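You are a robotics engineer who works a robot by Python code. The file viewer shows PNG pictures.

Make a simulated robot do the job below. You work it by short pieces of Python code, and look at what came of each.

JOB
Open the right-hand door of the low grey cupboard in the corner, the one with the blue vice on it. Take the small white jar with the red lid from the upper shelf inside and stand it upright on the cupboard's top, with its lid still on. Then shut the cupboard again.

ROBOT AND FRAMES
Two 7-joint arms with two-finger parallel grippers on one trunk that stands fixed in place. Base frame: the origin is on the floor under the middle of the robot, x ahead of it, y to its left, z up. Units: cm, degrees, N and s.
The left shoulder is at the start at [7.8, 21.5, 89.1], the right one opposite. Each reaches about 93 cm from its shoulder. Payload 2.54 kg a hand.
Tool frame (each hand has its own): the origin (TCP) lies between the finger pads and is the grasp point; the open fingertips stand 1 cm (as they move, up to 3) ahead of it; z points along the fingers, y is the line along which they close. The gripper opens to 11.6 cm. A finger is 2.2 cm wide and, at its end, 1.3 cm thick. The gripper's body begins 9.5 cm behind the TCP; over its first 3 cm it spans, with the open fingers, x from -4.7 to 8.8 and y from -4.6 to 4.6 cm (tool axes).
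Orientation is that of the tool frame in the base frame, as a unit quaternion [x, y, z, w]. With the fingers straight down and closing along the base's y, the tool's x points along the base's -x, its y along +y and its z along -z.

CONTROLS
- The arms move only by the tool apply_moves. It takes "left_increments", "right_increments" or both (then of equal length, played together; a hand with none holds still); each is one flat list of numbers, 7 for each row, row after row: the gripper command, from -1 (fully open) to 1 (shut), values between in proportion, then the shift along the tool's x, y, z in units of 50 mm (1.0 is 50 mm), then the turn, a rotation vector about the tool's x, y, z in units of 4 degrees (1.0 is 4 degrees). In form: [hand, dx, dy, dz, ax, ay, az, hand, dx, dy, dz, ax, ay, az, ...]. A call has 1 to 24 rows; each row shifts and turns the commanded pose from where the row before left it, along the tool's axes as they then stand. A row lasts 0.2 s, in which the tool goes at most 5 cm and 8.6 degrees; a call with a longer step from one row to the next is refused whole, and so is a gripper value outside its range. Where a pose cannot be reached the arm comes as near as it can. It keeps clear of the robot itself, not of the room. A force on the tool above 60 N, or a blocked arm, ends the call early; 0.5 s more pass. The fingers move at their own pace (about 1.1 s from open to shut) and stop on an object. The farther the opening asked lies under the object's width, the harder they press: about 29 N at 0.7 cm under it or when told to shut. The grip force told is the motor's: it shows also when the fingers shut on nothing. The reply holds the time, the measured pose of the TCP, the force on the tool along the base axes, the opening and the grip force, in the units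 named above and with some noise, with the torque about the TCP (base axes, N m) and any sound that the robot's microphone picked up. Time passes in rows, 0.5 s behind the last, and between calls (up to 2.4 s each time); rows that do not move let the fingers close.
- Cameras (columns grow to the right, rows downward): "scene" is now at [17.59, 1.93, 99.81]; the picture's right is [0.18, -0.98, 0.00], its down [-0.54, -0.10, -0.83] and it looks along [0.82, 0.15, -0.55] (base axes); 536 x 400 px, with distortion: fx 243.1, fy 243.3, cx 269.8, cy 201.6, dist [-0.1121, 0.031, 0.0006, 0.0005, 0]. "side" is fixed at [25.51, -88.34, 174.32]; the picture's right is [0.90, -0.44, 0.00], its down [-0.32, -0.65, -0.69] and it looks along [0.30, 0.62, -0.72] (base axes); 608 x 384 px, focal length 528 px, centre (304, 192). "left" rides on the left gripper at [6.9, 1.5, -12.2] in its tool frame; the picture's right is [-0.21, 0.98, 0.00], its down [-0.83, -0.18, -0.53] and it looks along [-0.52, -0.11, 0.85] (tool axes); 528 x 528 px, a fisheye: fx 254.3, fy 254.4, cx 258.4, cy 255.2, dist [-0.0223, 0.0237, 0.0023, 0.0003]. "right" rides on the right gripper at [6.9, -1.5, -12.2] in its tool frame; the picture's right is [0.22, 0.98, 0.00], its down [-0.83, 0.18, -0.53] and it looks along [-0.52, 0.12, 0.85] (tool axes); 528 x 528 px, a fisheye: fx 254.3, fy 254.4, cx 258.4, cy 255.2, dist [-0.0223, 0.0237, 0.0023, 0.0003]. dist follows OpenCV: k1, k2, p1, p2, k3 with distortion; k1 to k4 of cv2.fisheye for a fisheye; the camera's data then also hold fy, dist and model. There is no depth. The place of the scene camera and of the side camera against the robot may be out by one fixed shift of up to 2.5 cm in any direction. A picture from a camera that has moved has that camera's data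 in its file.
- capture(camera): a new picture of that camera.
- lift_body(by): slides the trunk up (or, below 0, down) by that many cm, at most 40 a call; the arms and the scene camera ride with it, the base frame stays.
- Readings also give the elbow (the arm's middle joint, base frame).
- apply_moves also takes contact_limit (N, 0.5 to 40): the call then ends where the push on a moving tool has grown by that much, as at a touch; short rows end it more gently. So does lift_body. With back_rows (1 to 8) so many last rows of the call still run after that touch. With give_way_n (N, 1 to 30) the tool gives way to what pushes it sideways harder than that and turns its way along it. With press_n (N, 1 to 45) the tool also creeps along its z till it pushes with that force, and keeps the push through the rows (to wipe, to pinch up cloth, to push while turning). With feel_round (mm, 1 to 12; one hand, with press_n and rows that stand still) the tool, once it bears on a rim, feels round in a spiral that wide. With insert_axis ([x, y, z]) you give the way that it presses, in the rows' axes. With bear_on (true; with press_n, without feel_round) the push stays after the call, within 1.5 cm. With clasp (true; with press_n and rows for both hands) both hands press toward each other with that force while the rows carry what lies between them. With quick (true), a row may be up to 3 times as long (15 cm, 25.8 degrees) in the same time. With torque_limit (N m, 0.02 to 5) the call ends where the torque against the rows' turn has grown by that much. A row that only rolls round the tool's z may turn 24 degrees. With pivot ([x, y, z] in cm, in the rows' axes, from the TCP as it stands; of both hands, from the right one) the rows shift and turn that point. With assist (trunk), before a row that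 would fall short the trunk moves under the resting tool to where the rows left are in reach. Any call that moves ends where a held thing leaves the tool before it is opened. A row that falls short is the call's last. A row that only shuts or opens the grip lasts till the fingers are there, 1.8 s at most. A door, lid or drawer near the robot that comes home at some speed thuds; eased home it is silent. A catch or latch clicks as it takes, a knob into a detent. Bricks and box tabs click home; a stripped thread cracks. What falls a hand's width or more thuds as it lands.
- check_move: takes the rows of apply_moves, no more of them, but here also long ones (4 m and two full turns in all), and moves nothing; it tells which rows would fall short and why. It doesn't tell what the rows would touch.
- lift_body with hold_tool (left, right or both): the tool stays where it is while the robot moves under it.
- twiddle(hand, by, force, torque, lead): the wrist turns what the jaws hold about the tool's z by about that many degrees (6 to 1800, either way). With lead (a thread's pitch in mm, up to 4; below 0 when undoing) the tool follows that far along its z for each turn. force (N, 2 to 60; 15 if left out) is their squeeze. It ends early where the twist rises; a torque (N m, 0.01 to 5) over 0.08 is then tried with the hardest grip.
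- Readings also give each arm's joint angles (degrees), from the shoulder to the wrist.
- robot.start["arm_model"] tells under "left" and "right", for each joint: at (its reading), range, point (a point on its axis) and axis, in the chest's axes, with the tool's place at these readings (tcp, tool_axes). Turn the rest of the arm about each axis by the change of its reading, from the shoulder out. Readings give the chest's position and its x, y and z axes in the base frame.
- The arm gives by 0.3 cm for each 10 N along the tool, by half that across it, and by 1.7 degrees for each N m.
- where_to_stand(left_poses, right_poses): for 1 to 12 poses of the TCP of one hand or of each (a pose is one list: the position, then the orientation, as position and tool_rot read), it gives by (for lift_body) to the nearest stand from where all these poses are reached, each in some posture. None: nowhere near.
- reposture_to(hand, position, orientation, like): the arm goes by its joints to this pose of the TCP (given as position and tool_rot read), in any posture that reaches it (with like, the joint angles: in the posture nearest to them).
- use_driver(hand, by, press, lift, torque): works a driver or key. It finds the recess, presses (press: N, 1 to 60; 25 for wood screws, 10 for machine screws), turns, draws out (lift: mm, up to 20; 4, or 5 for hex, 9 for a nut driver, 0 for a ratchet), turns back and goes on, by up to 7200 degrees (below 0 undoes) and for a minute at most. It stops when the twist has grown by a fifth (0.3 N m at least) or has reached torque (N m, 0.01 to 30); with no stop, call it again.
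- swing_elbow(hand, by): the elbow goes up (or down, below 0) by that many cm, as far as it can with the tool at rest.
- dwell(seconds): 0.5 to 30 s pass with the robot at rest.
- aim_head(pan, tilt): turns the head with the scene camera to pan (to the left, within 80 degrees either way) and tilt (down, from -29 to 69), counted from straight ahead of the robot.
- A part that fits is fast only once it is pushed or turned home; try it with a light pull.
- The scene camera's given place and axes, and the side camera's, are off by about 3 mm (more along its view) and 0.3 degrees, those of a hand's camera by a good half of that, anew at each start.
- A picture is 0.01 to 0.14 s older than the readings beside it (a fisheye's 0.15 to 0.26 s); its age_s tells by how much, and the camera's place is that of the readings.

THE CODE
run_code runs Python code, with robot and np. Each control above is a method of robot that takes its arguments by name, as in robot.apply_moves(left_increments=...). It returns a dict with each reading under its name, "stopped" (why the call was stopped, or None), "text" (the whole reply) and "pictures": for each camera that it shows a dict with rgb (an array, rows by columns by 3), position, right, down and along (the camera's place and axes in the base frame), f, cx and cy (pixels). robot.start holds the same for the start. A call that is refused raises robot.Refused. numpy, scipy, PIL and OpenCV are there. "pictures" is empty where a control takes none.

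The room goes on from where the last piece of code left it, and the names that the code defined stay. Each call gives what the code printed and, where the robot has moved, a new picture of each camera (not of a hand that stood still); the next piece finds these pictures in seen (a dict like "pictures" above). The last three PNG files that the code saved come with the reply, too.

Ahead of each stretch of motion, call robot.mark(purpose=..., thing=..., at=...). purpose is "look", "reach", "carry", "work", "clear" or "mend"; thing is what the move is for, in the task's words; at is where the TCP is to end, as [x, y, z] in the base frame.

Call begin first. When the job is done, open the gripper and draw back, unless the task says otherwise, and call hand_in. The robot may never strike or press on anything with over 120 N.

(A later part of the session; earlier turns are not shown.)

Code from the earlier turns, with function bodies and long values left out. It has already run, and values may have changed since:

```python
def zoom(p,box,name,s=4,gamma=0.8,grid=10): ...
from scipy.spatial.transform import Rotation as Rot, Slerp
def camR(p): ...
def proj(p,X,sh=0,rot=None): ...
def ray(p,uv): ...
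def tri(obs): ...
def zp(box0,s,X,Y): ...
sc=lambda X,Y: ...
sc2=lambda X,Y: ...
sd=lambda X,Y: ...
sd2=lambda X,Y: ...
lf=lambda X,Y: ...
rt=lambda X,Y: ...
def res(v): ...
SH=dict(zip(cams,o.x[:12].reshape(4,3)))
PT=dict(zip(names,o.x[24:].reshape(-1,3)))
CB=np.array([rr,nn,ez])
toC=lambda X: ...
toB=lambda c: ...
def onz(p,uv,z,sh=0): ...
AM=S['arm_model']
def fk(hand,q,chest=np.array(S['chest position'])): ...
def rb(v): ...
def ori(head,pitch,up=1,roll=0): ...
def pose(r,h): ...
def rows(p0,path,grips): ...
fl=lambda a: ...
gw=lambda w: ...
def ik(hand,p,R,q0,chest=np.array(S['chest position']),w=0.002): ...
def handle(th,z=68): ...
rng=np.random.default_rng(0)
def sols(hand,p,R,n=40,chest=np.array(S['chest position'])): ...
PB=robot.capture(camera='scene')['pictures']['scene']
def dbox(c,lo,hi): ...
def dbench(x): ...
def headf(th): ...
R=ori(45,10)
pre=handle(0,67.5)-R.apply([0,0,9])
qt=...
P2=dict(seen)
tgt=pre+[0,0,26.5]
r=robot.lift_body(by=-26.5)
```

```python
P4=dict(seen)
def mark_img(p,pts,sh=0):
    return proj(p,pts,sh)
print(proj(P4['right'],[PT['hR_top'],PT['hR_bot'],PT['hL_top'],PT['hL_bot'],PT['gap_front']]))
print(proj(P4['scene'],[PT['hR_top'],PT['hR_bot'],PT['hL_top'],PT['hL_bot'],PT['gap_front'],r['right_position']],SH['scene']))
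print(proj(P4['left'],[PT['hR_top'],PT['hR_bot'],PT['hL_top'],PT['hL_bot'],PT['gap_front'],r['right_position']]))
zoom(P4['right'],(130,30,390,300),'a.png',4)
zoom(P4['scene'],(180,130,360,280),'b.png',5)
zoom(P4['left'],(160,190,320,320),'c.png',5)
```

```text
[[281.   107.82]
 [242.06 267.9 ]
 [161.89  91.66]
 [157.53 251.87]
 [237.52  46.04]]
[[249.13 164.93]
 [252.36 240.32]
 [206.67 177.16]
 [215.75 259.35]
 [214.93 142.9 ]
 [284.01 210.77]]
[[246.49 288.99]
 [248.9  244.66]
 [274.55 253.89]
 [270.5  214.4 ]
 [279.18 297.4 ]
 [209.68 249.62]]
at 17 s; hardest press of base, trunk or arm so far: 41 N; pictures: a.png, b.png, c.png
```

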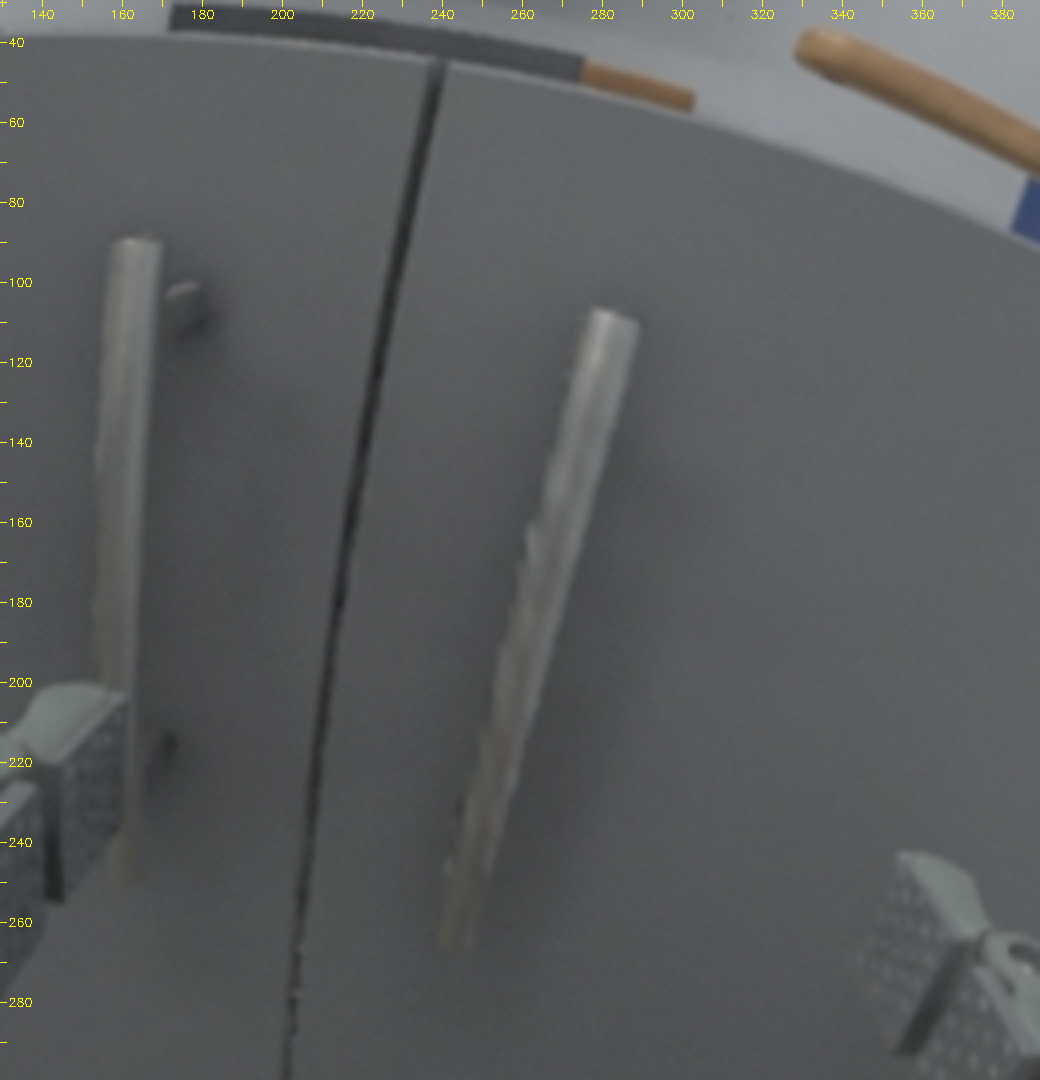

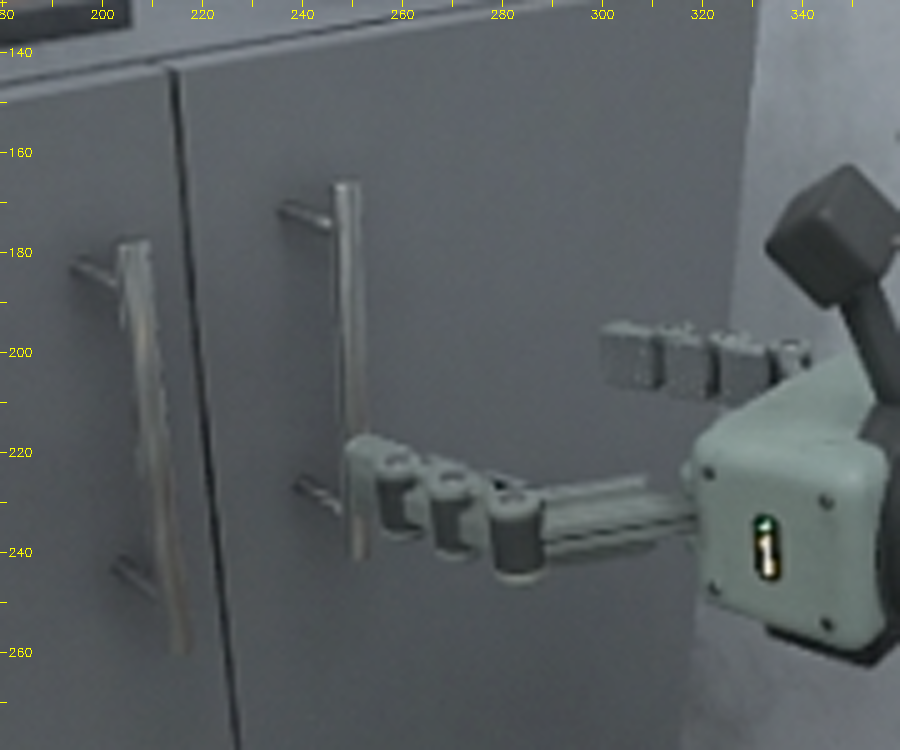

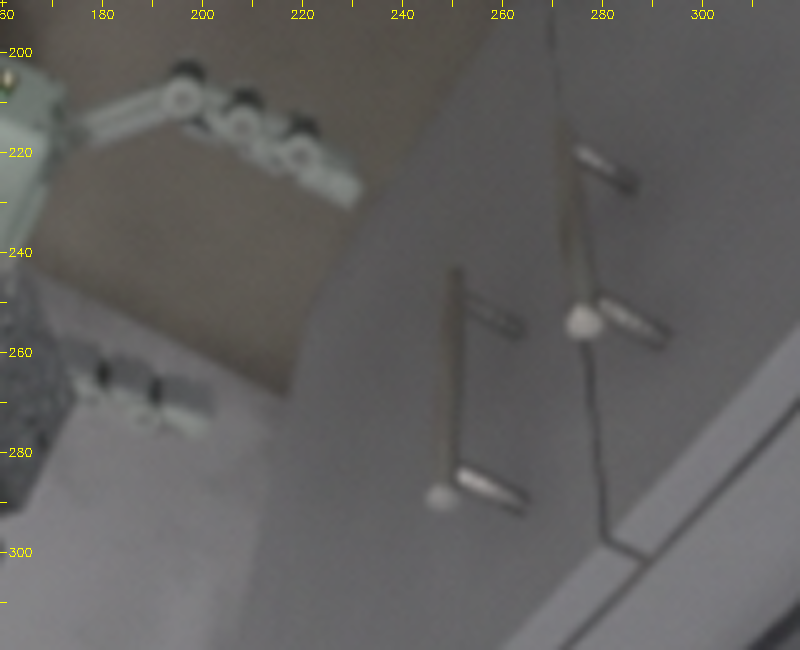

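```python
def line(a,b,n,ease=True):
    sl=Slerp([0,1],Rot.concatenate([a[1],b[1]]));s=np.linspace(0,1,n+1)[1:]
    if ease: s=0.5*s+0.5*(3*s**2-2*s**3)
    return [(a[0]+(b[0]-a[0])*t,sl(min(t,1))) for t in s]
G=toB([4.7,-4.0,67.5])
a=pose(r,'right');path=line(a,(G,R),6)+[(G,R)]
robot.mark(purpose="reach",thing="handle of the right-hand cupboard door",at=fl(G))
r=robot.apply_moves(right_increments=fl(rows(a,path,[gw(4)]*6+[1])))
print(r['text'],toC(r['right_position']),toC(r['right_elbow']))
```

```text
t: 19.7
left_position: [39.2, 10.52, 100.04]
left_tool_rot: [-0.001, 1.0, -0.001, 0.0]
left_force: [0.7, -0.4, -0.3]
left_moment: [0.02, 0.01, -0.02]
left_gripper_width: 11.6
left_grasp_force: 0.1
left_joint angles: [156.6, 25.3, -108.1, 77.2, 146.5, -115.1, 55.4]
left_elbow: [21.15, 34.53, 107.49]
right_position: [61.99, 3.31, 67.52]
right_tool_rot: [0.708, 0.292, 0.594, -0.246]
right_force: [2.0, -1.7, -0.7]
right_moment: [-0.03, 0.02, -0.08]
right_gripper_width: 1.08
right_grasp_force: 28.8
right_joint angles: [99.9, 42.2, -112.7, 117.2, -12.3, -29.0, -71.5]
right_elbow: [34.67, -43.84, 81.9]
right joints allow a turn about the tool's z of: [340.0, -150.0]
trunk travel left (down, up): [-1.6, 27.3]
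chest position: [4.81, -0.05, 78.02]
chest axes: [[1.0, 0.0, -0.0001], [0.0, 1.0, 0.0001], [0.0001, -0.0001, 1.0]]
head pan, tilt: [0.0, 24.9]
hardest press of base, trunk or arm so far: 41 N
stops so far: 1 [ 4.74 -3.9  67.52] [ 18.76 -56.56  81.9 ]
at 20 s; hardest press of base, trunk or arm so far: 41 N; pictures: scene, right, side
```

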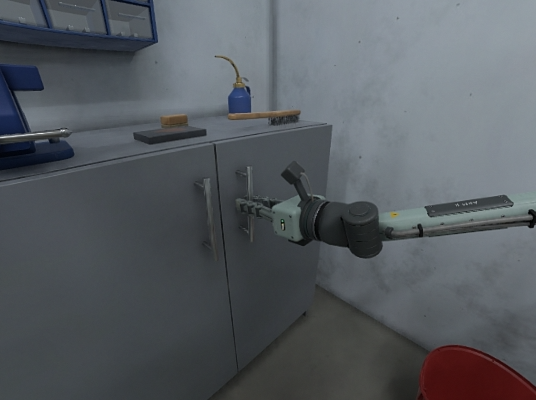

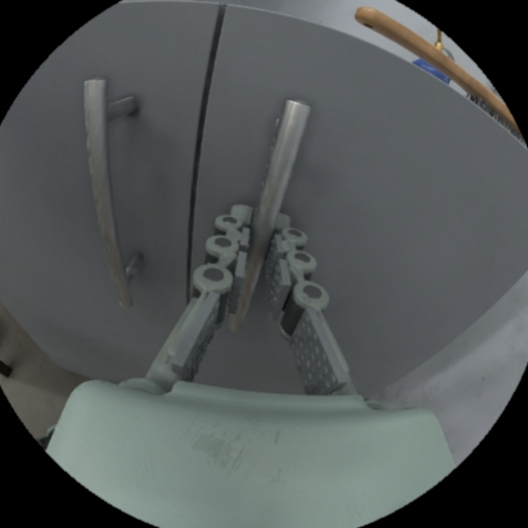

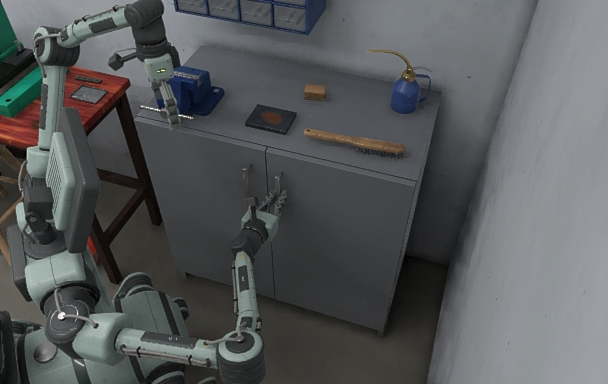

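```python
HINGE=np.array([39.6,0.8])
def doorpose(th): return (handle(th,67.5),ori(headf(th),10))
a=doorpose(0)
ths=[0.6,1.6,3,5,7.5,10.5,13.5,16,18]
path=[doorpose(t) for t in ths]
rw=rows(a,path,1)
print(robot.check_move(right_increments=fl(rows(a,[doorpose(t) for t in range(4,77,4)],1)))['text'])
robot.mark(purpose="work",thing="right-hand cupboard door, pulled open",at=fl(handle(74,67.5)))
r=robot.apply_moves(right_increments=fl(rw))
def rep(r,h='right'):
    print('stopped',r['stopped'],'| pos',toC(r[h+'_position']),'elbow',toC(r[h+'_elbow']),'F',CB@np.array(r[h+'_force']),'M',r[h+'_moment'],'w',r[h+'_gripper_width'],r[h+'_grasp_force'],'q',r[h+'_joint angles'])
    for l in r['text'].split('\n'):
        if not l.startswith(('left_','right_','chest','trunk','head','t:')): print('  ',l)
rep(r);print(toC(path[-1][0]))
```

```text
every row is in reach
stopped None | pos [  7.85 -14.51  67.59] elbow [ 17.61 -69.77  74.48] F [5.87 2.19 0.1 ] M [0.02, 0.06, -0.06] w 1.1 28.6 q [78.5, 64.3, -87.0, 113.2, -23.6, 19.7, -76.3]
   right joints allow a turn about the tool's z of: [310.0, -130.0]
   hardest press of base, trunk or arm so far: 41 N
   stops so far: 1
[  7.81 -14.47  67.5 ]
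at 22 s; hardest press of base, trunk or arm so far: 41 N; pictures: scene, right, side
```

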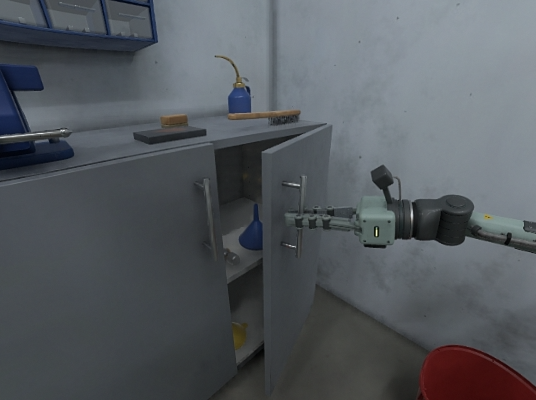

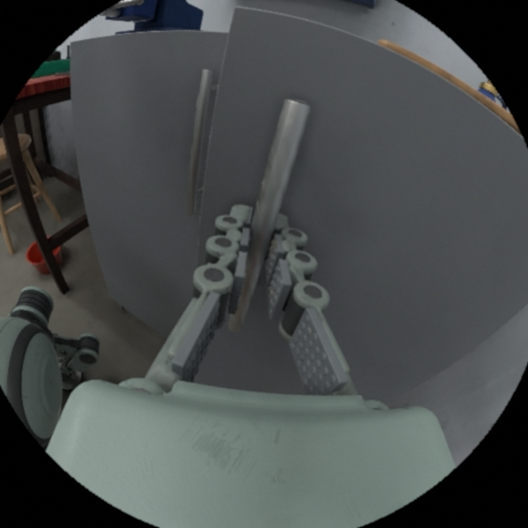

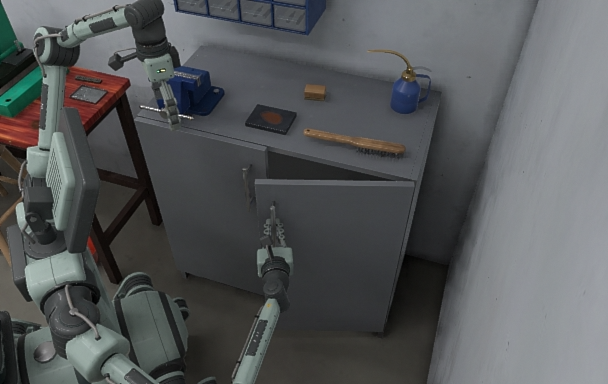

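```python
P5=dict(seen)
zoom(P4['side'],(395,165,435,205),'a.png',16,grid=5)
zoom(P5['side'],(395,165,435,205),'b.png',16,grid=5)
zoom(P5['scene'],(190,120,350,380),'c.png',4)
```

```text
at 22 s; hardest press of base, trunk or arm so far: 41 N; pictures: a.png, b.png, c.png
```

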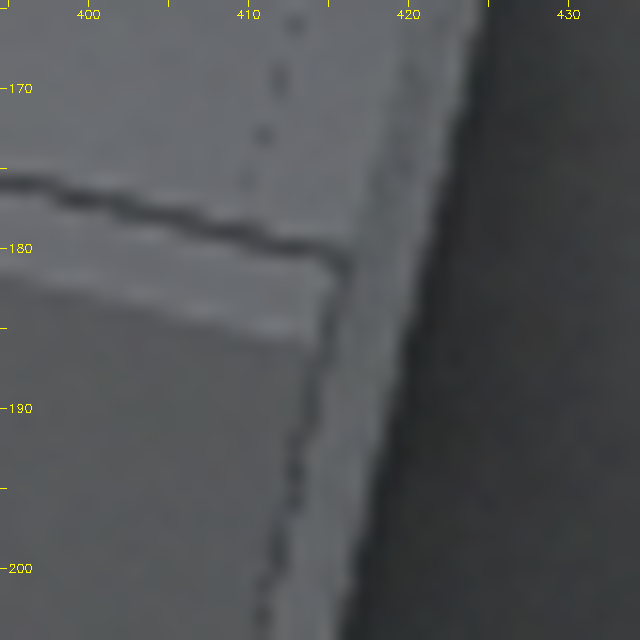

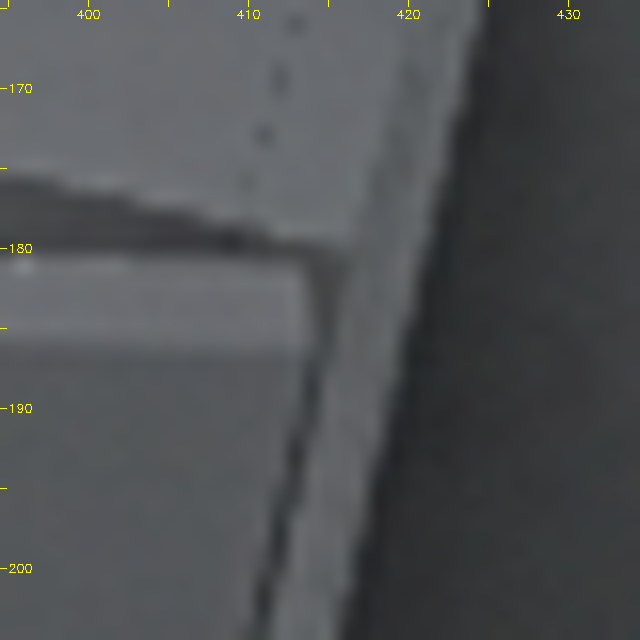

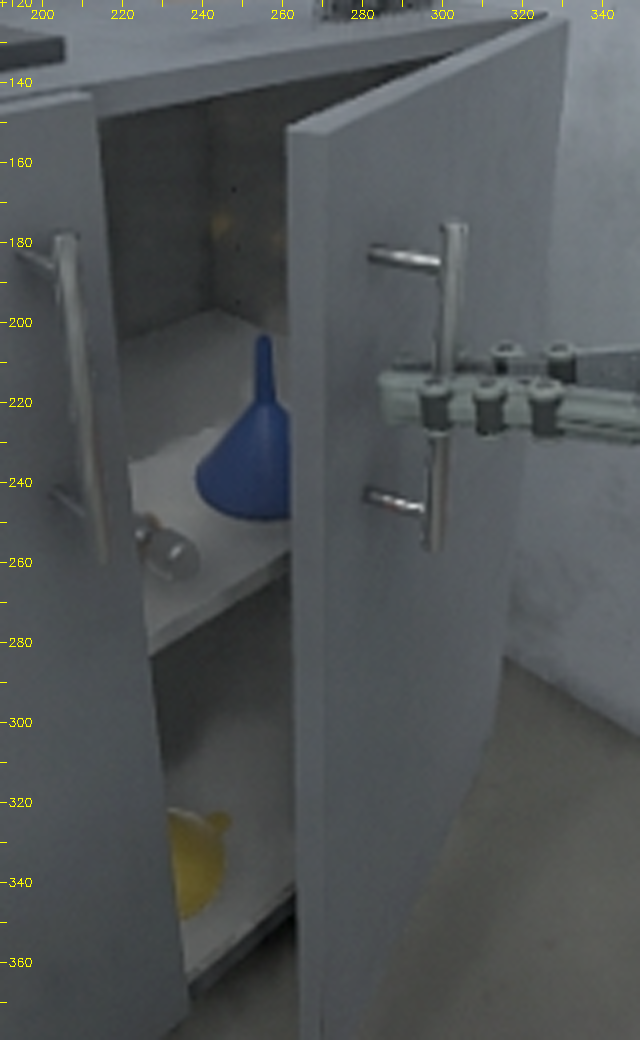

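```python
a=doorpose(18)
path=[doorpose(t) for t in [20,23,27,31,35,39,42,44]]
r=robot.apply_moves(right_increments=fl(rows(a,path,1)))
rep(r);print(toC(path[-1][0]))
```

```text
stopped None | pos [ 17.43 -27.06  67.47] elbow [ 16.6  -72.96  74.43] F [-2.4  -2.55  0.7 ] M [-0.04, -0.14, 0.05] w 1.1 28.4 q [74.1, 69.9, -79.5, 88.0, -14.0, 70.4, -91.7]
   right joints allow a turn about the tool's z of: [280.0, -90.0]
   hardest press of base, trunk or arm so far: 41 N
   stops so far: 1
[ 17.72 -26.86  67.5 ]
at 24 s; hardest press of base, trunk or arm so far: 41 N; pictures: scene, right, side
```

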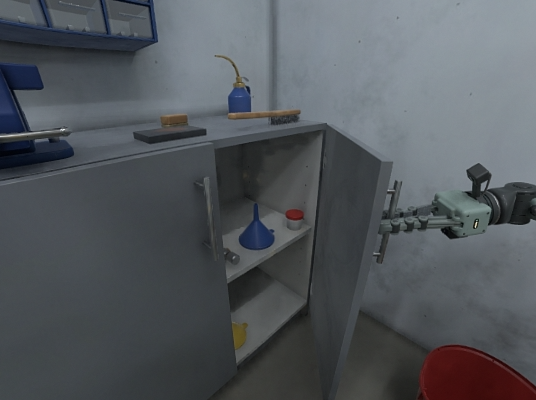

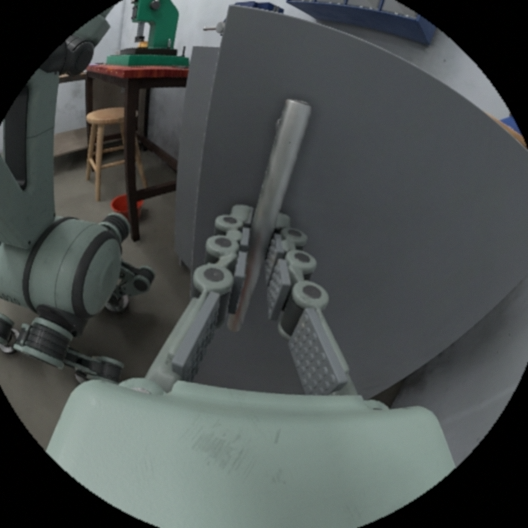

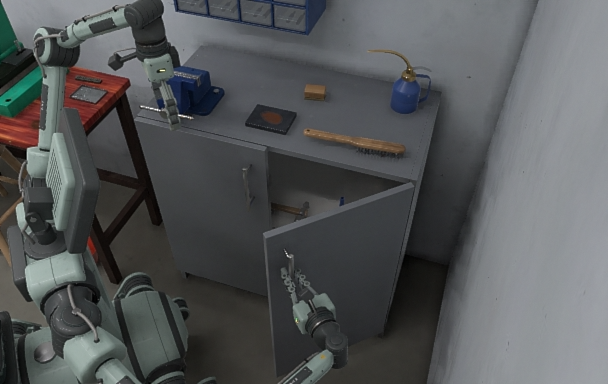

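```python
P6=dict(seen)
def avgcap(c,n=6):
    ps=[robot.capture(camera=c)['pictures'][c] for i in range(n)]
    p=dict(ps[0]);p['rgb']=np.mean([q['rgb'] for q in ps],0).astype(np.uint8);return p
P6['scene']=avgcap('scene',4)
zoom(P6['scene'],(215,180,330,290),'a.png',9,grid=5,gamma=.7)
zoom(P6['side'],(255,145,425,250),'b.png',6,gamma=.7)
```

```text
at 24 s; hardest press of base, trunk or arm so far: 41 N; pictures: a.png, b.png
```

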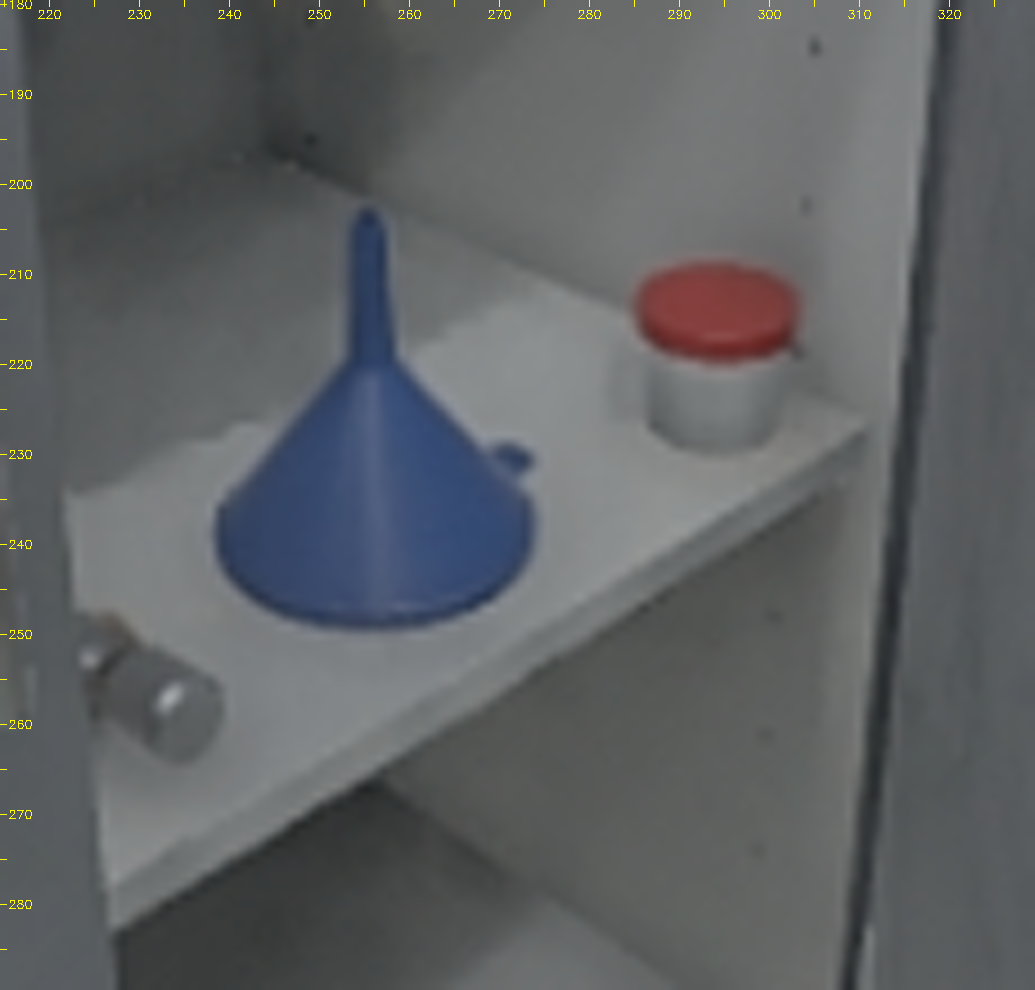

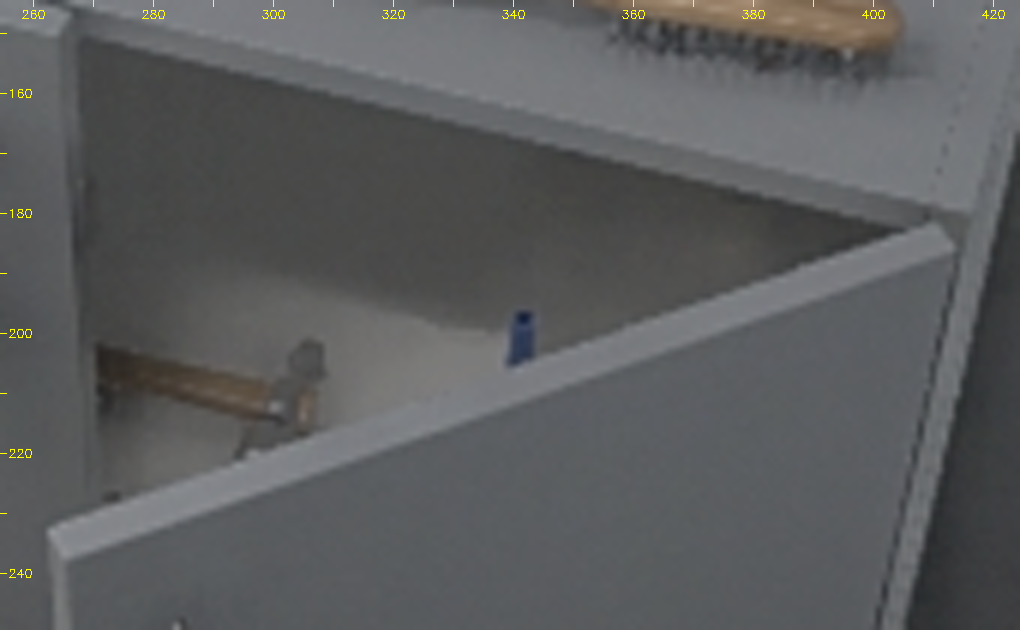

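```python
s6=lambda X,Y:zp((215,180),9,X,Y)
def onr(p,uv,val,ax=0,sh=0):
    d=CB@ray(p,uv);c=toC(np.array(p['position'])+sh);return c+d*(val-c[ax])/d[ax]
ps=P6['scene'];sh=SH['scene']
print('shelf corner',onr(ps,s6(868,425),38.1,0,sh),onr(ps,s6(268,160),38.1,0,sh))
ft=tri([(ps,s6(368,208),sh),(P6['side'],zp((255,145),6,523,317),SH['side'])]);print('funnel tip',toC(ft))
for z in (45,46,47):
    print(z,'edge',toC(onz(ps,s6(110,885),z,sh)),'funnel',toC(onz(ps,s6(375,535),z,sh)),toC(onz(ps,s6(215,535),z,sh)),toC(onz(ps,s6(535,528),z,sh)),'tab',toC(onz(ps,s6(520,455),z,sh)),'jar base',toC(onz(ps,s6(713,412),z,sh)))
    jb=onz(ps,s6(713,412),z,sh);c=np.array(ps['position'])+sh;d=ray(ps,s6(718,304));t=np.linalg.norm((jb-c)[:2])/np.linalg.norm(d[:2]);print('  top',toC(c+d*t),'lid d',164/9/243*t,'body',136/9/243*t)
```

```text
shelf corner [38.1   3.68 44.61] [38.1  40.15 44.46]
funnel tip [19.09 10.93 57.73]
45 edge [ 1.74  3.25 45.  ] funnel [19.05 11.17 45.  ] [15.01 15.16 45.  ] [23.38  7.47 45.  ] tab [26.53 11.31 45.  ] jar base [34.09  8.21 45.  ]
  top [34.09  8.22 49.74] lid d 6.263545793577208 body 5.1941599263811
46 edge [ 1.15  2.3  46.  ] funnel [18.06 10.03 46.  ] [14.11 13.93 46.  ] [22.29  6.43 46.  ] tab [25.36 10.17 46.  ] jar base [32.75  7.14 46.  ]
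  top [32.75  7.15 50.63] lid d 6.118958947604134 body 5.074258639476598
47 edge [ 0.55  1.35 47.  ] funnel [17.07  8.9  47.  ] [13.22 12.71 47.  ] [21.2   5.38 47.  ] tab [24.2   9.04 47.  ] jar base [31.42  6.08 47.  ]
  top [31.41  6.09 51.52] lid d 5.974372101631058 body 4.954357352572097
at 24 s; hardest press of base, trunk or arm so far: 41 N; pictures: none, as the robot has not moved
```

```python
HINGE=np.array([39.6,0.0])
def handle(th,z=67.5):
    t=np.radians(th);v=np.array([4.78,-3.9])-HINGE
    return toB(np.r_[HINGE+np.array([[np.cos(t),-np.sin(t)],[np.sin(t),np.cos(t)]])@v,z])
def door_angle(p):
    v=toC(p)[:2]-HINGE;v0=np.array([4.78,-3.9])-HINGE
    return np.degrees(np.arctan2(v0[0]*v[1]-v0[1]*v[0],v0@v))
th0=door_angle(r['right_position']);print(th0,toC(handle(th0)))
def ddoor(x,th):
    c=np.atleast_2d(toC(x)).copy();t=np.radians(-th);v=c[:,:2]-HINGE
    c[:,:2]=v@np.array([[np.cos(t),-np.sin(t)],[np.sin(t),np.cos(t)]]).T+HINGE
    return np.minimum(dbox(c,[0,0,9],[39.6,1.8,80]),dbox(c,[4.1,-4.5,58.5],[5.4,-3.3,75.5]))
def dcup(x):
    c=np.atleast_2d(toC(x))
    return np.min([dbox(c,[-40,0,0],[0,42,80]),dbox(c,[0,1.8,78],[40,42,80]),dbox(c,[38.1,1.8,0],[40,42,80]),dbox(c,[0,3.3,43],[40,42,45]),dbox(c,[-5.3,-4.5,58.5],[-4,0,75.5])],0)
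from scipy.interpolate import PchipInterpolator, CubicSpline
def cp(v): return (toB(v[:3]),ori(45+v[3],v[4]))
def state(r,h='right'):
    p,R=pose(r,h);z=R.apply([0,0,1]);return np.r_[toC(p),np.degrees(np.arctan2(z[1],z[0]))-45,-np.degrees(np.arcsin(z[2]))]
def spline(W,n,e=0.6):
    W=np.array(W,float);d=np.sqrt((np.diff(W[:,:3],axis=0)**2).sum(1)+((np.diff(W[:,3:],axis=0)*.55)**2).sum(1));t=np.r_[0,np.cumsum(d)];t/=t[-1]
    s=np.linspace(0,1,n+1)[1:]
    v=np.minimum(1,np.minimum(np.arange(1,n+1),np.arange(n,0,-1))/3.5);s=np.cumsum(v)/v.sum()
    return [cp(x) for x in PchipInterpolator(t,W)(s)]
def sim(q,path,chest,th,w=3,show=True):
    q=np.array(q,float)
    if np.isscalar(th): th=[th]*len(path)
    if np.isscalar(w): w=[w]*len(path)
    for (p,R),t,wi in zip(path,th,w):
        q,e=ik('right',p,R,q,np.array(chest),w=.02);pts=fk('right',q,np.array(chest))[2]
        fa=np.linspace(pts[3],pts[5],12)
        fing=p+R.apply([[0,s*(wi/2+1),z] for s in(-1,1) for z in (1.8,-1,-4,-7)]);body=p+R.apply([[0,0,-12],[0,0,-16],[0,0,-20],[5,0,-13]])
        if show: print(toC(p).round(1),'e%.1f'%e,'el',toC(pts[3]).round(0),'bench %.0f wall %.0f | door arm %.0f body %.0f fing %.1f | cup arm %.0f body %.1f fing %.1f'%(dbench(fa).min(),57.3-toC(fa)[:,0].max(),ddoor(fa,t).min(),ddoor(body,t).min(),ddoor(fing,t).min(),dcup(fa).min(),dcup(body).min(),dcup(fing).min()),q.round(0))
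    return q
ths=np.array([45.5,48.5,52.5,56.5,60.5,64.5,68,70])
openpath=[(handle(t),ori(45+np.interp(t,[44,55,70],[43.5,43,38]),10)) for t in ths]
q=sim(r['right_joint angles'],openpath,r['chest position'],ths,1.1)
h=toC(handle(70));print(h)
Wr=[[*h,38,10],[h[0]+2.5,h[1]-3.4,68,38,10],[31.5,-41.5,67.5,42,10],[24,-43,66,42,11],[16,-37,63.5,32,13],[12.5,-26,60,5,15],[15,-14,56,-25,18],[23.5,-1.5,52,-47,20]]
pth=spline(Wr,24);q=sim(q,pth,r['chest position'],70,2.6)
rw=rows(openpath[-1],pth,0);print(np.linalg.norm(rw[:,1:4],axis=1).max()*5,np.linalg.norm(rw[:,4:],axis=1).max()*4)
```

```text
44.283053251734664 [ 17.4 -27.1  67.5]
[ 18.  -27.6  67.5] e0.0 el [ 16. -73.  75.] bench 14 wall 23 | door arm 23 body 11 fing 1.0 | cup arm 46 body 38.2 fing 29.1 [ 74.  70. -80.  88. -14.  71. -92.]
[ 19.4 -28.7  67.5] e0.0 el [ 16. -73.  75.] bench 14 wall 22 | door arm 22 body 11 fing 1.0 | cup arm 47 body 39.3 fing 30.1 [ 74.  71. -79.  85. -14.  74. -92.]
[ 21.5 -30.   67.5] e0.0 el [ 16. -73.  75.] bench 14 wall 20 | door arm 22 body 11 fing 1.0 | cup arm 49 body 40.6 fing 31.4 [ 74.  71. -79.  81. -14.  78. -93.]
[ 23.6 -31.2  67.5] e0.0 el [ 16. -73.  75.] bench 14 wall 18 | door arm 22 body 11 fing 1.0 | cup arm 50 body 41.9 fing 32.5 [ 75.  70. -79.  76. -14.  81. -93.]
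[ 25.8 -32.2  67.5] e0.0 el [ 16. -73.  75.] bench 14 wall 16 | door arm 22 body 11 fing 1.0 | cup arm 51 body 43.1 fing 33.5 [ 75.  70. -79.  72. -13.  84. -94.]
[ 28.1 -33.1  67.5] e0.0 el [ 17. -72.  75.] bench 15 wall 14 | door arm 22 body 11 fing 1.0 | cup arm 53 body 44.0 fing 34.0 [ 75.  69. -79.  66. -14.  87. -94.]
[ 30.2 -33.7  67.5] e0.0 el [ 17. -71.  74.] bench 15 wall 13 | door arm 22 body 11 fing 1.0 | cup arm 54 body 44.8 fing 34.1 [ 76.  67. -79.  61. -14.  89. -95.]
[ 31.4 -34.1  67.5] e0.0 el [ 17. -71.  74.] bench 16 wall 12 | door arm 22 body 11 fing 1.1 | cup arm 54 body 45.2 fing 34.1 [ 76.  66. -79.  58. -14.  91. -95.]
[ 31.36 -34.05  67.5 ]
[ 32.5 -35.   67.7] e0.0 el [ 17. -70.  74.] bench 16 wall 11 | door arm 23 body 12 fing 1.1 | cup arm 55 body 46.1 fing 34.3 [ 77.  65. -79.  54. -14.  94. -95.]
[ 33.8 -36.9  68. ] e0.0 el [ 17. -70.  75.] bench 16 wall 9 | door arm 25 body 15 fing 2.2 | cup arm 58 body 48.0 fing 36.1 [ 77.  65. -79.  49. -15.  98. -95.]
[ 32.9 -40.   67.8] e0.0 el [ 17. -71.  75.] bench 15 wall 9 | door arm 27 body 17 fing 2.9 | cup arm 60 body 50.8 fing 39.2 [ 76.  67. -79.  50. -14. 102. -97.]
[ 30.1 -42.1  67.2] e0.0 el [ 16. -75.  75.] bench 13 wall 12 | door arm 28 body 17 fing 4.4 | cup arm 61 body 52.6 fing 41.7 [ 74.  73. -79.  59. -13. 100. -98.]
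[ 25.7 -42.9  66.4] e0.0 el [ 13. -79.  76.] bench 9 wall 16 | door arm 27 body 16 fing 2.8 | cup arm 62 body 53.6 fing 43.5 [ 72.  81. -81.  74. -12.  93. -99.]
[ 22.1 -42.6  65.5] e0.0 el [ 12. -81.  77.] bench 7 wall 20 | door arm 25 body 15 fing 3.6 | cup arm 62 body 53.5 fing 43.5 [  71.   86.  -82.   84.  -11.   86. -100.]
[ 18.8 -40.4  64.6] e0.0 el [ 10. -83.  77.] bench 5 wall 24 | door arm 22 body 12 fing 4.4 | cup arm 61 body 51.7 fing 40.6 [  70.   89.  -83.   95.  -11.   75. -101.]
[ 16.4 -37.6  63.7] e0.0 el [ 10. -84.  78.] bench 4 wall 28 | door arm 20 body 11 fing 5.0 | cup arm 59 body 49.6 fing 37.2 [  69.   91.  -84.  103.  -10.   63. -100.]
[ 15.1 -35.3  62.9] e0.0 el [ 10. -84.  78.] bench 4 wall 31 | door arm 18 body 10 fing 5.4 | cup arm 58 body 47.8 fing 34.5 [  68.   91.  -84.  109.  -10.   53. -100.]
[ 14.  -33.   62.2] e0.0 el [ 10. -84.  78.] bench 4 wall 34 | door arm 17 body 9 fing 5.8 | cup arm 56 body 45.0 fing 31.7 [ 67.  91. -85. 115. -10.  42. -99.]
[ 13.2 -30.6  61.4] e0.0 el [ 10. -83.  77.] bench 5 wall 38 | door arm 16 body 9 fing 7.0 | cup arm 53 body 42.2 fing 28.9 [ 66.  90. -86. 120.  -9.  30. -99.]
[ 12.7 -28.1  60.7] e0.0 el [ 11. -82.  77.] bench 6 wall 41 | door arm 16 body 10 fing 8.5 | cup arm 50 body 39.5 fing 26.4 [ 66.  88. -86. 124.  -8.  17. -99.]
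[ 12.5 -25.7  59.9] e0.0 el [ 12. -81.  76.] bench 7 wall 43 | door arm 16 body 11 fing 10.0 | cup arm 48 body 36.8 fing 24.2 [ 65.  85. -87. 127.  -8.   5. -99.]
[ 12.7 -23.4  59.1] e0.0 el [ 13. -79.  75.] bench 9 wall 44 | door arm 16 body 12 fing 11.2 | cup arm 44 body 34.2 fing 22.3 [ 64.  80. -87. 128.  -7.  -7. -99.]
[ 13.  -21.   58.4] e0.0 el [ 15. -76.  73.] bench 12 wall 43 | door arm 16 body 13 fing 12.3 | cup arm 41 body 31.6 fing 20.9 [ 64.  75. -87. 129.  -7. -19. -98.]
[ 13.6 -18.7  57.6] e0.0 el [ 16. -73.  71.] bench 15 wall 41 | door arm 17 body 15 fing 13.2 | cup arm 38 body 29.0 fing 19.9 [ 64.  68. -87. 128.  -6. -30. -98.]
[ 14.3 -16.3  56.8] e0.0 el [ 17. -69.  70.] bench 19 wall 41 | door arm 17 body 16 fing 14.1 | cup arm 35 body 26.4 fing 18.8 [ 63.  62. -87. 126.  -6. -40. -97.]
[ 15.  -13.9  56. ] e0.0 el [ 17. -66.  68.] bench 22 wall 40 | door arm 17 body 18 fing 14.1 | cup arm 31 body 24.0 fing 17.8 [ 63.  55. -86. 123.  -5. -49. -96.]
[ 16.1 -11.3  55.1] e0.0 el [ 17. -62.  67.] bench 26 wall 40 | door arm 16 body 18 fing 13.8 | cup arm 28 body 21.8 fing 15.3 [ 63.  49. -86. 118.  -5. -55. -96.]
[17.7 -8.8 54.3] e0.0 el [ 17. -59.  66.] bench 29 wall 40 | door arm 15 body 19 fing 13.1 | cup arm 24 body 20.2 fing 12.8 [ 63.  43. -85. 112.  -4. -59. -95.]
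[19.6 -6.1 53.5] e0.0 el [ 16. -55.  65.] bench 33 wall 41 | door arm 14 body 18 fing 12.2 | cup arm 21 body 19.2 fing 10.3 [ 64.  37. -85. 104.  -4. -62. -94.]
[21.5 -3.8 52.7] e0.0 el [ 16. -52.  65.] bench 36 wall 42 | door arm 13 body 18 fing 11.1 | cup arm 19 body 18.0 fing 8.3 [ 64.  33. -84.  97.  -3. -62. -94.]
[22.8 -2.3 52.2] e0.0 el [ 15. -50.  65.] bench 38 wall 42 | door arm 12 body 18 fing 10.4 | cup arm 17 body 17.2 fing 7.2 [ 65.  29. -84.  91.  -3. -62. -94.]
[23.5 -1.5 52. ] e0.0 el [ 15. -50.  64.] bench 38 wall 43 | door arm 12 body 18 fing 10.0 | cup arm 17 body 16.7 fing 6.7 [ 65.  28. -84.  88.  -3. -62. -94.]
4.525208409183847 6.351130984519866
at 24 s; hardest press of base, trunk or arm so far: 41 N; pictures: none, as the robot has not moved
```

```python
q70=sim(r['right_joint angles'],openpath,r['chest position'],ths,1.1,show=False)
Wr=[[*h,38,10],[h[0]+2.5,h[1]-3.4,67.5,39,10],[30.5,-41.3,66,47,10],[22,-41.5,63,62,10],[11,-37,60,66,10],[3.5,-28,57.5,52,11],[4.5,-18,55.5,20,13],[12,-9,54,-16,16],[23.5,-1.5,52,-47,20]]
pth=spline(Wr,30);q=sim(q70,pth,r['chest position'],70,2.6)
rw=rows(openpath[-1],pth,0);print(np.linalg.norm(rw[:,1:4],axis=1).max()*5,np.linalg.norm(rw[:,4:],axis=1).max()*4)
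```

```text
[ 32.5 -35.1  67.5] e0.0 el [ 17. -70.  74.] bench 16 wall 11 | door arm 23 body 12 fing 1.2 | cup arm 56 body 46.2 fing 34.4 [ 76.  65. -79.  54. -14.  94. -95.]
[ 33.8 -37.   67.5] e0.0 el [ 18. -69.  74.] bench 17 wall 9 | door arm 25 body 15 fing 2.3 | cup arm 57 body 48.0 fing 36.2 [ 77.  64. -79.  48. -15.  99. -96.]
[ 32.9 -39.6  67.1] e0.0 el [ 17. -70.  74.] bench 16 wall 9 | door arm 27 body 16 fing 2.6 | cup arm 59 body 50.2 fing 38.8 [ 76.  65. -79.  48. -15. 104. -98.]
[ 30.3 -41.3  65.9] e0.0 el [ 17. -72.  74.] bench 16 wall 10 | door arm 27 body 16 fing 3.7 | cup arm 59 body 51.1 fing 40.9 [  75.   67.  -80.   51.  -15.  107. -100.]
[ 27.7 -41.4  64.9] e0.0 el [ 17. -72.  74.] bench 16 wall 11 | door arm 25 body 15 fing 2.1 | cup arm 57 body 50.3 fing 41.7 [  74.   67.  -80.   55.  -16.  109. -102.]
[ 24.7 -41.5  63.9] e0.0 el [ 17. -72.  74.] bench 16 wall 13 | door arm 23 body 13 fing 1.9 | cup arm 55 body 49.5 fing 42.7 [  72.   68.  -81.   60.  -16.  109. -104.]
[ 21.4 -41.5  62.8] e0.0 el [ 16. -73.  74.] bench 15 wall 15 | door arm 20 body 11 fing 3.4 | cup arm 54 body 49.1 fing 42.2 [  71.   70.  -81.   68.  -17.  107. -105.]
[ 17.6 -40.5  61.8] e0.0 el [ 16. -74.  74.] bench 14 wall 19 | door arm 17 body 9 fing 4.2 | cup arm 52 body 48.3 fing 39.2 [  69.   72.  -82.   77.  -17.  102. -106.]
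[ 13.6 -38.6  60.7] e0.0 el [ 15. -75.  73.] bench 13 wall 23 | door arm 14 body 6 fing 4.5 | cup arm 50 body 46.4 fing 35.6 [  68.   73.  -83.   85.  -17.   95. -106.]
[ 10.4 -36.6  59.8] e0.0 el [ 15. -75.  73.] bench 13 wall 26 | door arm 10 body 6 fing 6.8 | cup arm 48 body 44.6 fing 32.3 [  67.   72.  -83.   91.  -18.   89. -105.]
[  7.4 -34.   59. ] e0.0 el [ 15. -75.  73.] bench 13 wall 29 | door arm 7 body 5 fing 9.9 | cup arm 47 body 41.2 fing 28.8 [  66.   72.  -84.   97.  -18.   80. -105.]
[  4.8 -31.1  58.2] e0.0 el [ 15. -75.  72.] bench 13 wall 33 | door arm 6 body 6 fing 13.1 | cup arm 47 body 37.8 fing 25.2 [  64.   72.  -84.  102.  -17.   69. -104.]
[  3.5 -28.4  57.6] e0.0 el [ 15. -74.  72.] bench 14 wall 35 | door arm 6 body 6 fing 15.1 | cup arm 46 body 35.3 fing 22.3 [  63.   71.  -85.  106.  -17.   59. -103.]
[  3.5 -26.1  57.1] e0.0 el [ 16. -74.  72.] bench 14 wall 37 | door arm 6 body 7 fing 15.9 | cup arm 45 body 33.7 fing 20.3 [  63.   70.  -85.  108.  -17.   51. -102.]
[  3.7 -23.9  56.6] e0.0 el [ 16. -74.  71.] bench 14 wall 39 | door arm 7 body 8 fing 16.7 | cup arm 43 body 32.2 fing 18.6 [  62.   70.  -85.  110.  -17.   42. -101.]
[  3.9 -21.8  56.2] e0.0 el [ 16. -73.  71.] bench 15 wall 41 | door arm 9 body 10 fing 17.4 | cup arm 42 body 30.6 fing 17.3 [  61.   69.  -85.  113.  -16.   32. -101.]
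[  4.2 -19.9  55.8] e0.0 el [ 16. -73.  71.] bench 15 wall 42 | door arm 11 body 11 fing 18.1 | cup arm 40 body 29.0 fing 16.1 [  60.   68.  -85.  116.  -16.   21. -100.]
[  4.5 -18.   55.5] e0.0 el [ 16. -72.  70.] bench 16 wall 41 | door arm 12 body 13 fing 18.9 | cup arm 39 body 27.3 fing 14.3 [ 60.  66. -85. 118. -16.  10. -99.]
[  5.1 -16.2  55.2] e0.0 el [ 16. -71.  69.] bench 17 wall 41 | door arm 14 body 15 fing 19.4 | cup arm 37 body 25.7 fing 12.9 [ 60.  64. -86. 120. -15.   0. -98.]
[  6.3 -14.5  54.9] e0.0 el [ 16. -69.  69.] bench 19 wall 41 | door arm 15 body 16 fing 19.5 | cup arm 35 body 24.3 fing 12.2 [ 60.  61. -87. 120. -14. -10. -98.]
[  7.7 -12.9  54.7] e0.0 el [ 17. -68.  68.] bench 20 wall 41 | door arm 16 body 17 fing 19.3 | cup arm 33 body 22.9 fing 12.3 [ 60.  58. -87. 120. -13. -19. -98.]
[  9.4 -11.3  54.4] e0.0 el [ 17. -66.  67.] bench 22 wall 40 | door arm 16 body 18 fing 18.9 | cup arm 31 body 21.7 fing 11.8 [ 61.  55. -87. 119. -11. -27. -98.]
[11.2 -9.7 54.1] e0.0 el [ 17. -64.  66.] bench 24 wall 40 | door arm 16 body 19 fing 18.5 | cup arm 29 body 20.5 fing 12.0 [ 61.  51. -86. 117. -10. -35. -97.]
[12.9 -8.2 53.8] e0.0 el [ 17. -61.  66.] bench 27 wall 40 | door arm 15 body 20 fing 18.1 | cup arm 27 body 19.4 fing 12.3 [ 61.  47. -86. 114.  -9. -42. -97.]
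[14.8 -6.7 53.5] e0.0 el [ 17. -59.  65.] bench 29 wall 41 | door arm 15 body 20 fing 16.7 | cup arm 24 body 18.6 fing 10.9 [ 61.  43. -85. 110.  -8. -48. -97.]
[16.9 -5.3 53.1] e0.0 el [ 16. -56.  64.] bench 32 wall 41 | door arm 14 body 20 fing 15.1 | cup arm 22 body 18.3 fing 9.6 [ 62.  39. -84. 106.  -7. -53. -96.]
[19.2 -3.8 52.7] e0.0 el [ 16. -54.  64.] bench 34 wall 42 | door arm 13 body 19 fing 13.3 | cup arm 20 body 17.8 fing 8.4 [ 62.  35. -83. 100.  -5. -57. -96.]
[21.3 -2.7 52.4] e0.0 el [ 15. -52.  64.] bench 36 wall 42 | door arm 13 body 18 fing 11.7 | cup arm 18 body 17.5 fing 7.5 [ 63.  31. -83.  95.  -4. -60. -95.]
[22.8 -1.9 52.1] e0.0 el [ 15. -50.  64.] bench 38 wall 43 | door arm 13 body 18 fing 10.6 | cup arm 17 body 17.1 fing 6.9 [ 63.  29. -82.  91.  -4. -62. -95.]
[23.5 -1.5 52. ] e0.0 el [ 14. -50.  64.] bench 38 wall 43 | door arm 13 body 18 fing 10.0 | cup arm 17 body 16.7 fing 6.7 [ 63.  27. -82.  88.  -3. -62. -95.]
4.523244318684652 7.139899289759881
at 24 s; hardest press of base, trunk or arm so far: 41 N; pictures: none, as the robot has not moved
```

```python
def rodr(a,t):
    K=np.array([[0,-a[2],a[1]],[a[2],0,-a[0]],[-a[1],a[0],0]]);return np.eye(3)+np.sin(t)*K+(1-np.cos(t))*K@K
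mR=AM['right'];mP=np.array(mR['point']);mA=np.array(mR['axis']);mA/=np.linalg.norm(mA,axis=1)[:,None];mQ=np.array(mR['at']);mT=np.array(mR['tcp']);mX=np.array(mR['tool_axes']).T
def fkj(q,chest):
    R=np.eye(3);t=np.array(chest,float);P=np.zeros((7,3));A=np.zeros((7,3))
    for i in range(7):
        P[i]=R@mP[i]+t;A[i]=R@mA[i];Ri=rodr(mA[i],np.radians(q[i]-mQ[i]));t=R@(mP[i]-Ri@mP[i])+t;R=R@Ri
    p=R@mT+t
    return p,R@mX,P,np.r_[np.cross(A,p-P).T/100,A.T]
def track(q,path,chest):
    q=np.array(q,float);Q=[];PP=[]
    for p,R in path:
        Rm=R.as_matrix()
        for k in range(2):
            a,b,P,J=fkj(q,chest);E=Rm@b.T
            e=np.r_[(p-a)/100,.5*np.array([E[2,1]-E[1,2],E[0,2]-E[2,0],E[1,0]-E[0,1]])]
            q=q+np.degrees(J.T@np.linalg.solve(J@J.T+1e-6*np.eye(6),e))
        Q.append(q);PP.append(fkj(q,chest)[2])
    return np.array(Q),np.array(PP)
def clear(q,path,chest,th,w=2.6):
    Q,PP=track(q,path,chest)
    fa=np.concatenate([np.linspace(P[3],P[5],4) for P in PP])
    fing=np.concatenate([p+R.apply([[0,s*(w/2+1),z] for s in(-1,1) for z in (1.8,-1,-4,-7)]) for p,R in path[2:]])
    body=np.concatenate([p+R.apply([[0,0,-11],[0,0,-16],[0,0,-20]]) for p,R in path[2:]])
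    return dict(bench=dbench(PP[:,3]).min(),arm=ddoor(fa,th).min(),body=ddoor(body,th).min(),fing=ddoor(fing,th).min(),wall=57.3-toC(PP[:,5])[:,0].max(),q6=abs(Q[:,5]).max(),q4=Q[:,3].min())
from scipy.optimize import minimize
import time
W0=np.array(Wr,float);chest=np.array(r['chest position'])
def mk(v):
    W=W0.copy();W[2:8,:4]+=v.reshape(6,4)*[1,1,1,2];return W
def cost(v):
    W=mk(v);c=clear(q70,spline(W,22),chest,70)
    L=np.sqrt((np.diff(W[:,:3],axis=0)**2).sum(1)+((np.diff(W[:,3:],axis=0)*.4)**2).sum(1)).sum()
    hg=lambda x:max(0,x)**2
    return hg(13-c['bench'])+hg(10.5-c['arm'])+hg(9.5-c['body'])+4*hg(3-c['fing'])+hg(9-c['wall'])+.1*hg(c['q6']-109)+.05*L+.002*(v**2).sum()+sum(hg(53-z) for z in W[:,2])
t0=time.time();v=np.zeros(24);best=cost(v);sig=.7
while time.time()-t0<40:
    d=rng.normal(size=(6,4))*sig*(rng.random((6,4))<.4)+rng.normal(size=4)*sig*.4
    c=cost(v+d.ravel())
    if c<best: best=c;v=v+d.ravel()
print(best);print(mk(v).round(1));print(clear(q70,spline(mk(v),40),chest,70))
```

```text
8.41157958499584
[[ 31.4 -34.1  67.5  38.   10. ]
 [ 33.9 -37.5  67.5  39.   10. ]
 [ 27.6 -43.9  64.5  48.9  10. ]
 [ 21.6 -43.2  61.5  61.2  10. ]
 [  7.3 -39.5  53.   66.6  10. ]
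 [ -0.6 -30.3  52.8  52.9  11. ]
 [  3.6 -19.9  56.5  21.1  13. ]
 [ 13.  -10.2  54.  -17.5  16. ]
 [ 23.5  -1.5  52.  -47.   20. ]]
{'bench': np.float64(11.998407283841345), 'arm': np.float64(9.699026099593858), 'body': np.float64(9.3474166517892), 'fing': np.float64(2.7206833092522613), 'wall': np.float64(8.868850341534845), 'q6': np.float64(107.97542863699728), 'q4': np.float64(47.18857153579111)}
at 24 s; hardest press of base, trunk or arm so far: 41 N; pictures: none, as the robot has not moved
```

```python
a=pose(r,'right')
robot.mark(purpose="work",thing="right-hand cupboard door, pulled open",at=fl(handle(70)))
r=robot.apply_moves(right_increments=fl(rows(a,openpath,1)))
rep(r);print(toC(openpath[-1][0]),state(r),door_angle(r['right_position']))
```

```text
stopped None | pos [ 31.62 -34.22  67.43] elbow [ 17.41 -70.3   74.45] F [-0.42 -2.55 -4.5 ] M [0.06, 0.39, 0.08] w 1.19 28.3 q [77.3, 65.5, -80.3, 56.4, -13.6, 91.8, -94.1]
   right joints allow a turn about the tool's z of: [280.0, -80.0]
   hardest press of base, trunk or arm so far: 41 N
   stops so far: 1
[ 31.36 -34.05  67.5 ] [ 31.62 -34.22  67.43  38.46  10.1 ] 70.48698435223125
at 26 s; hardest press of base, trunk or arm so far: 41 N; pictures: scene, right, side
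```

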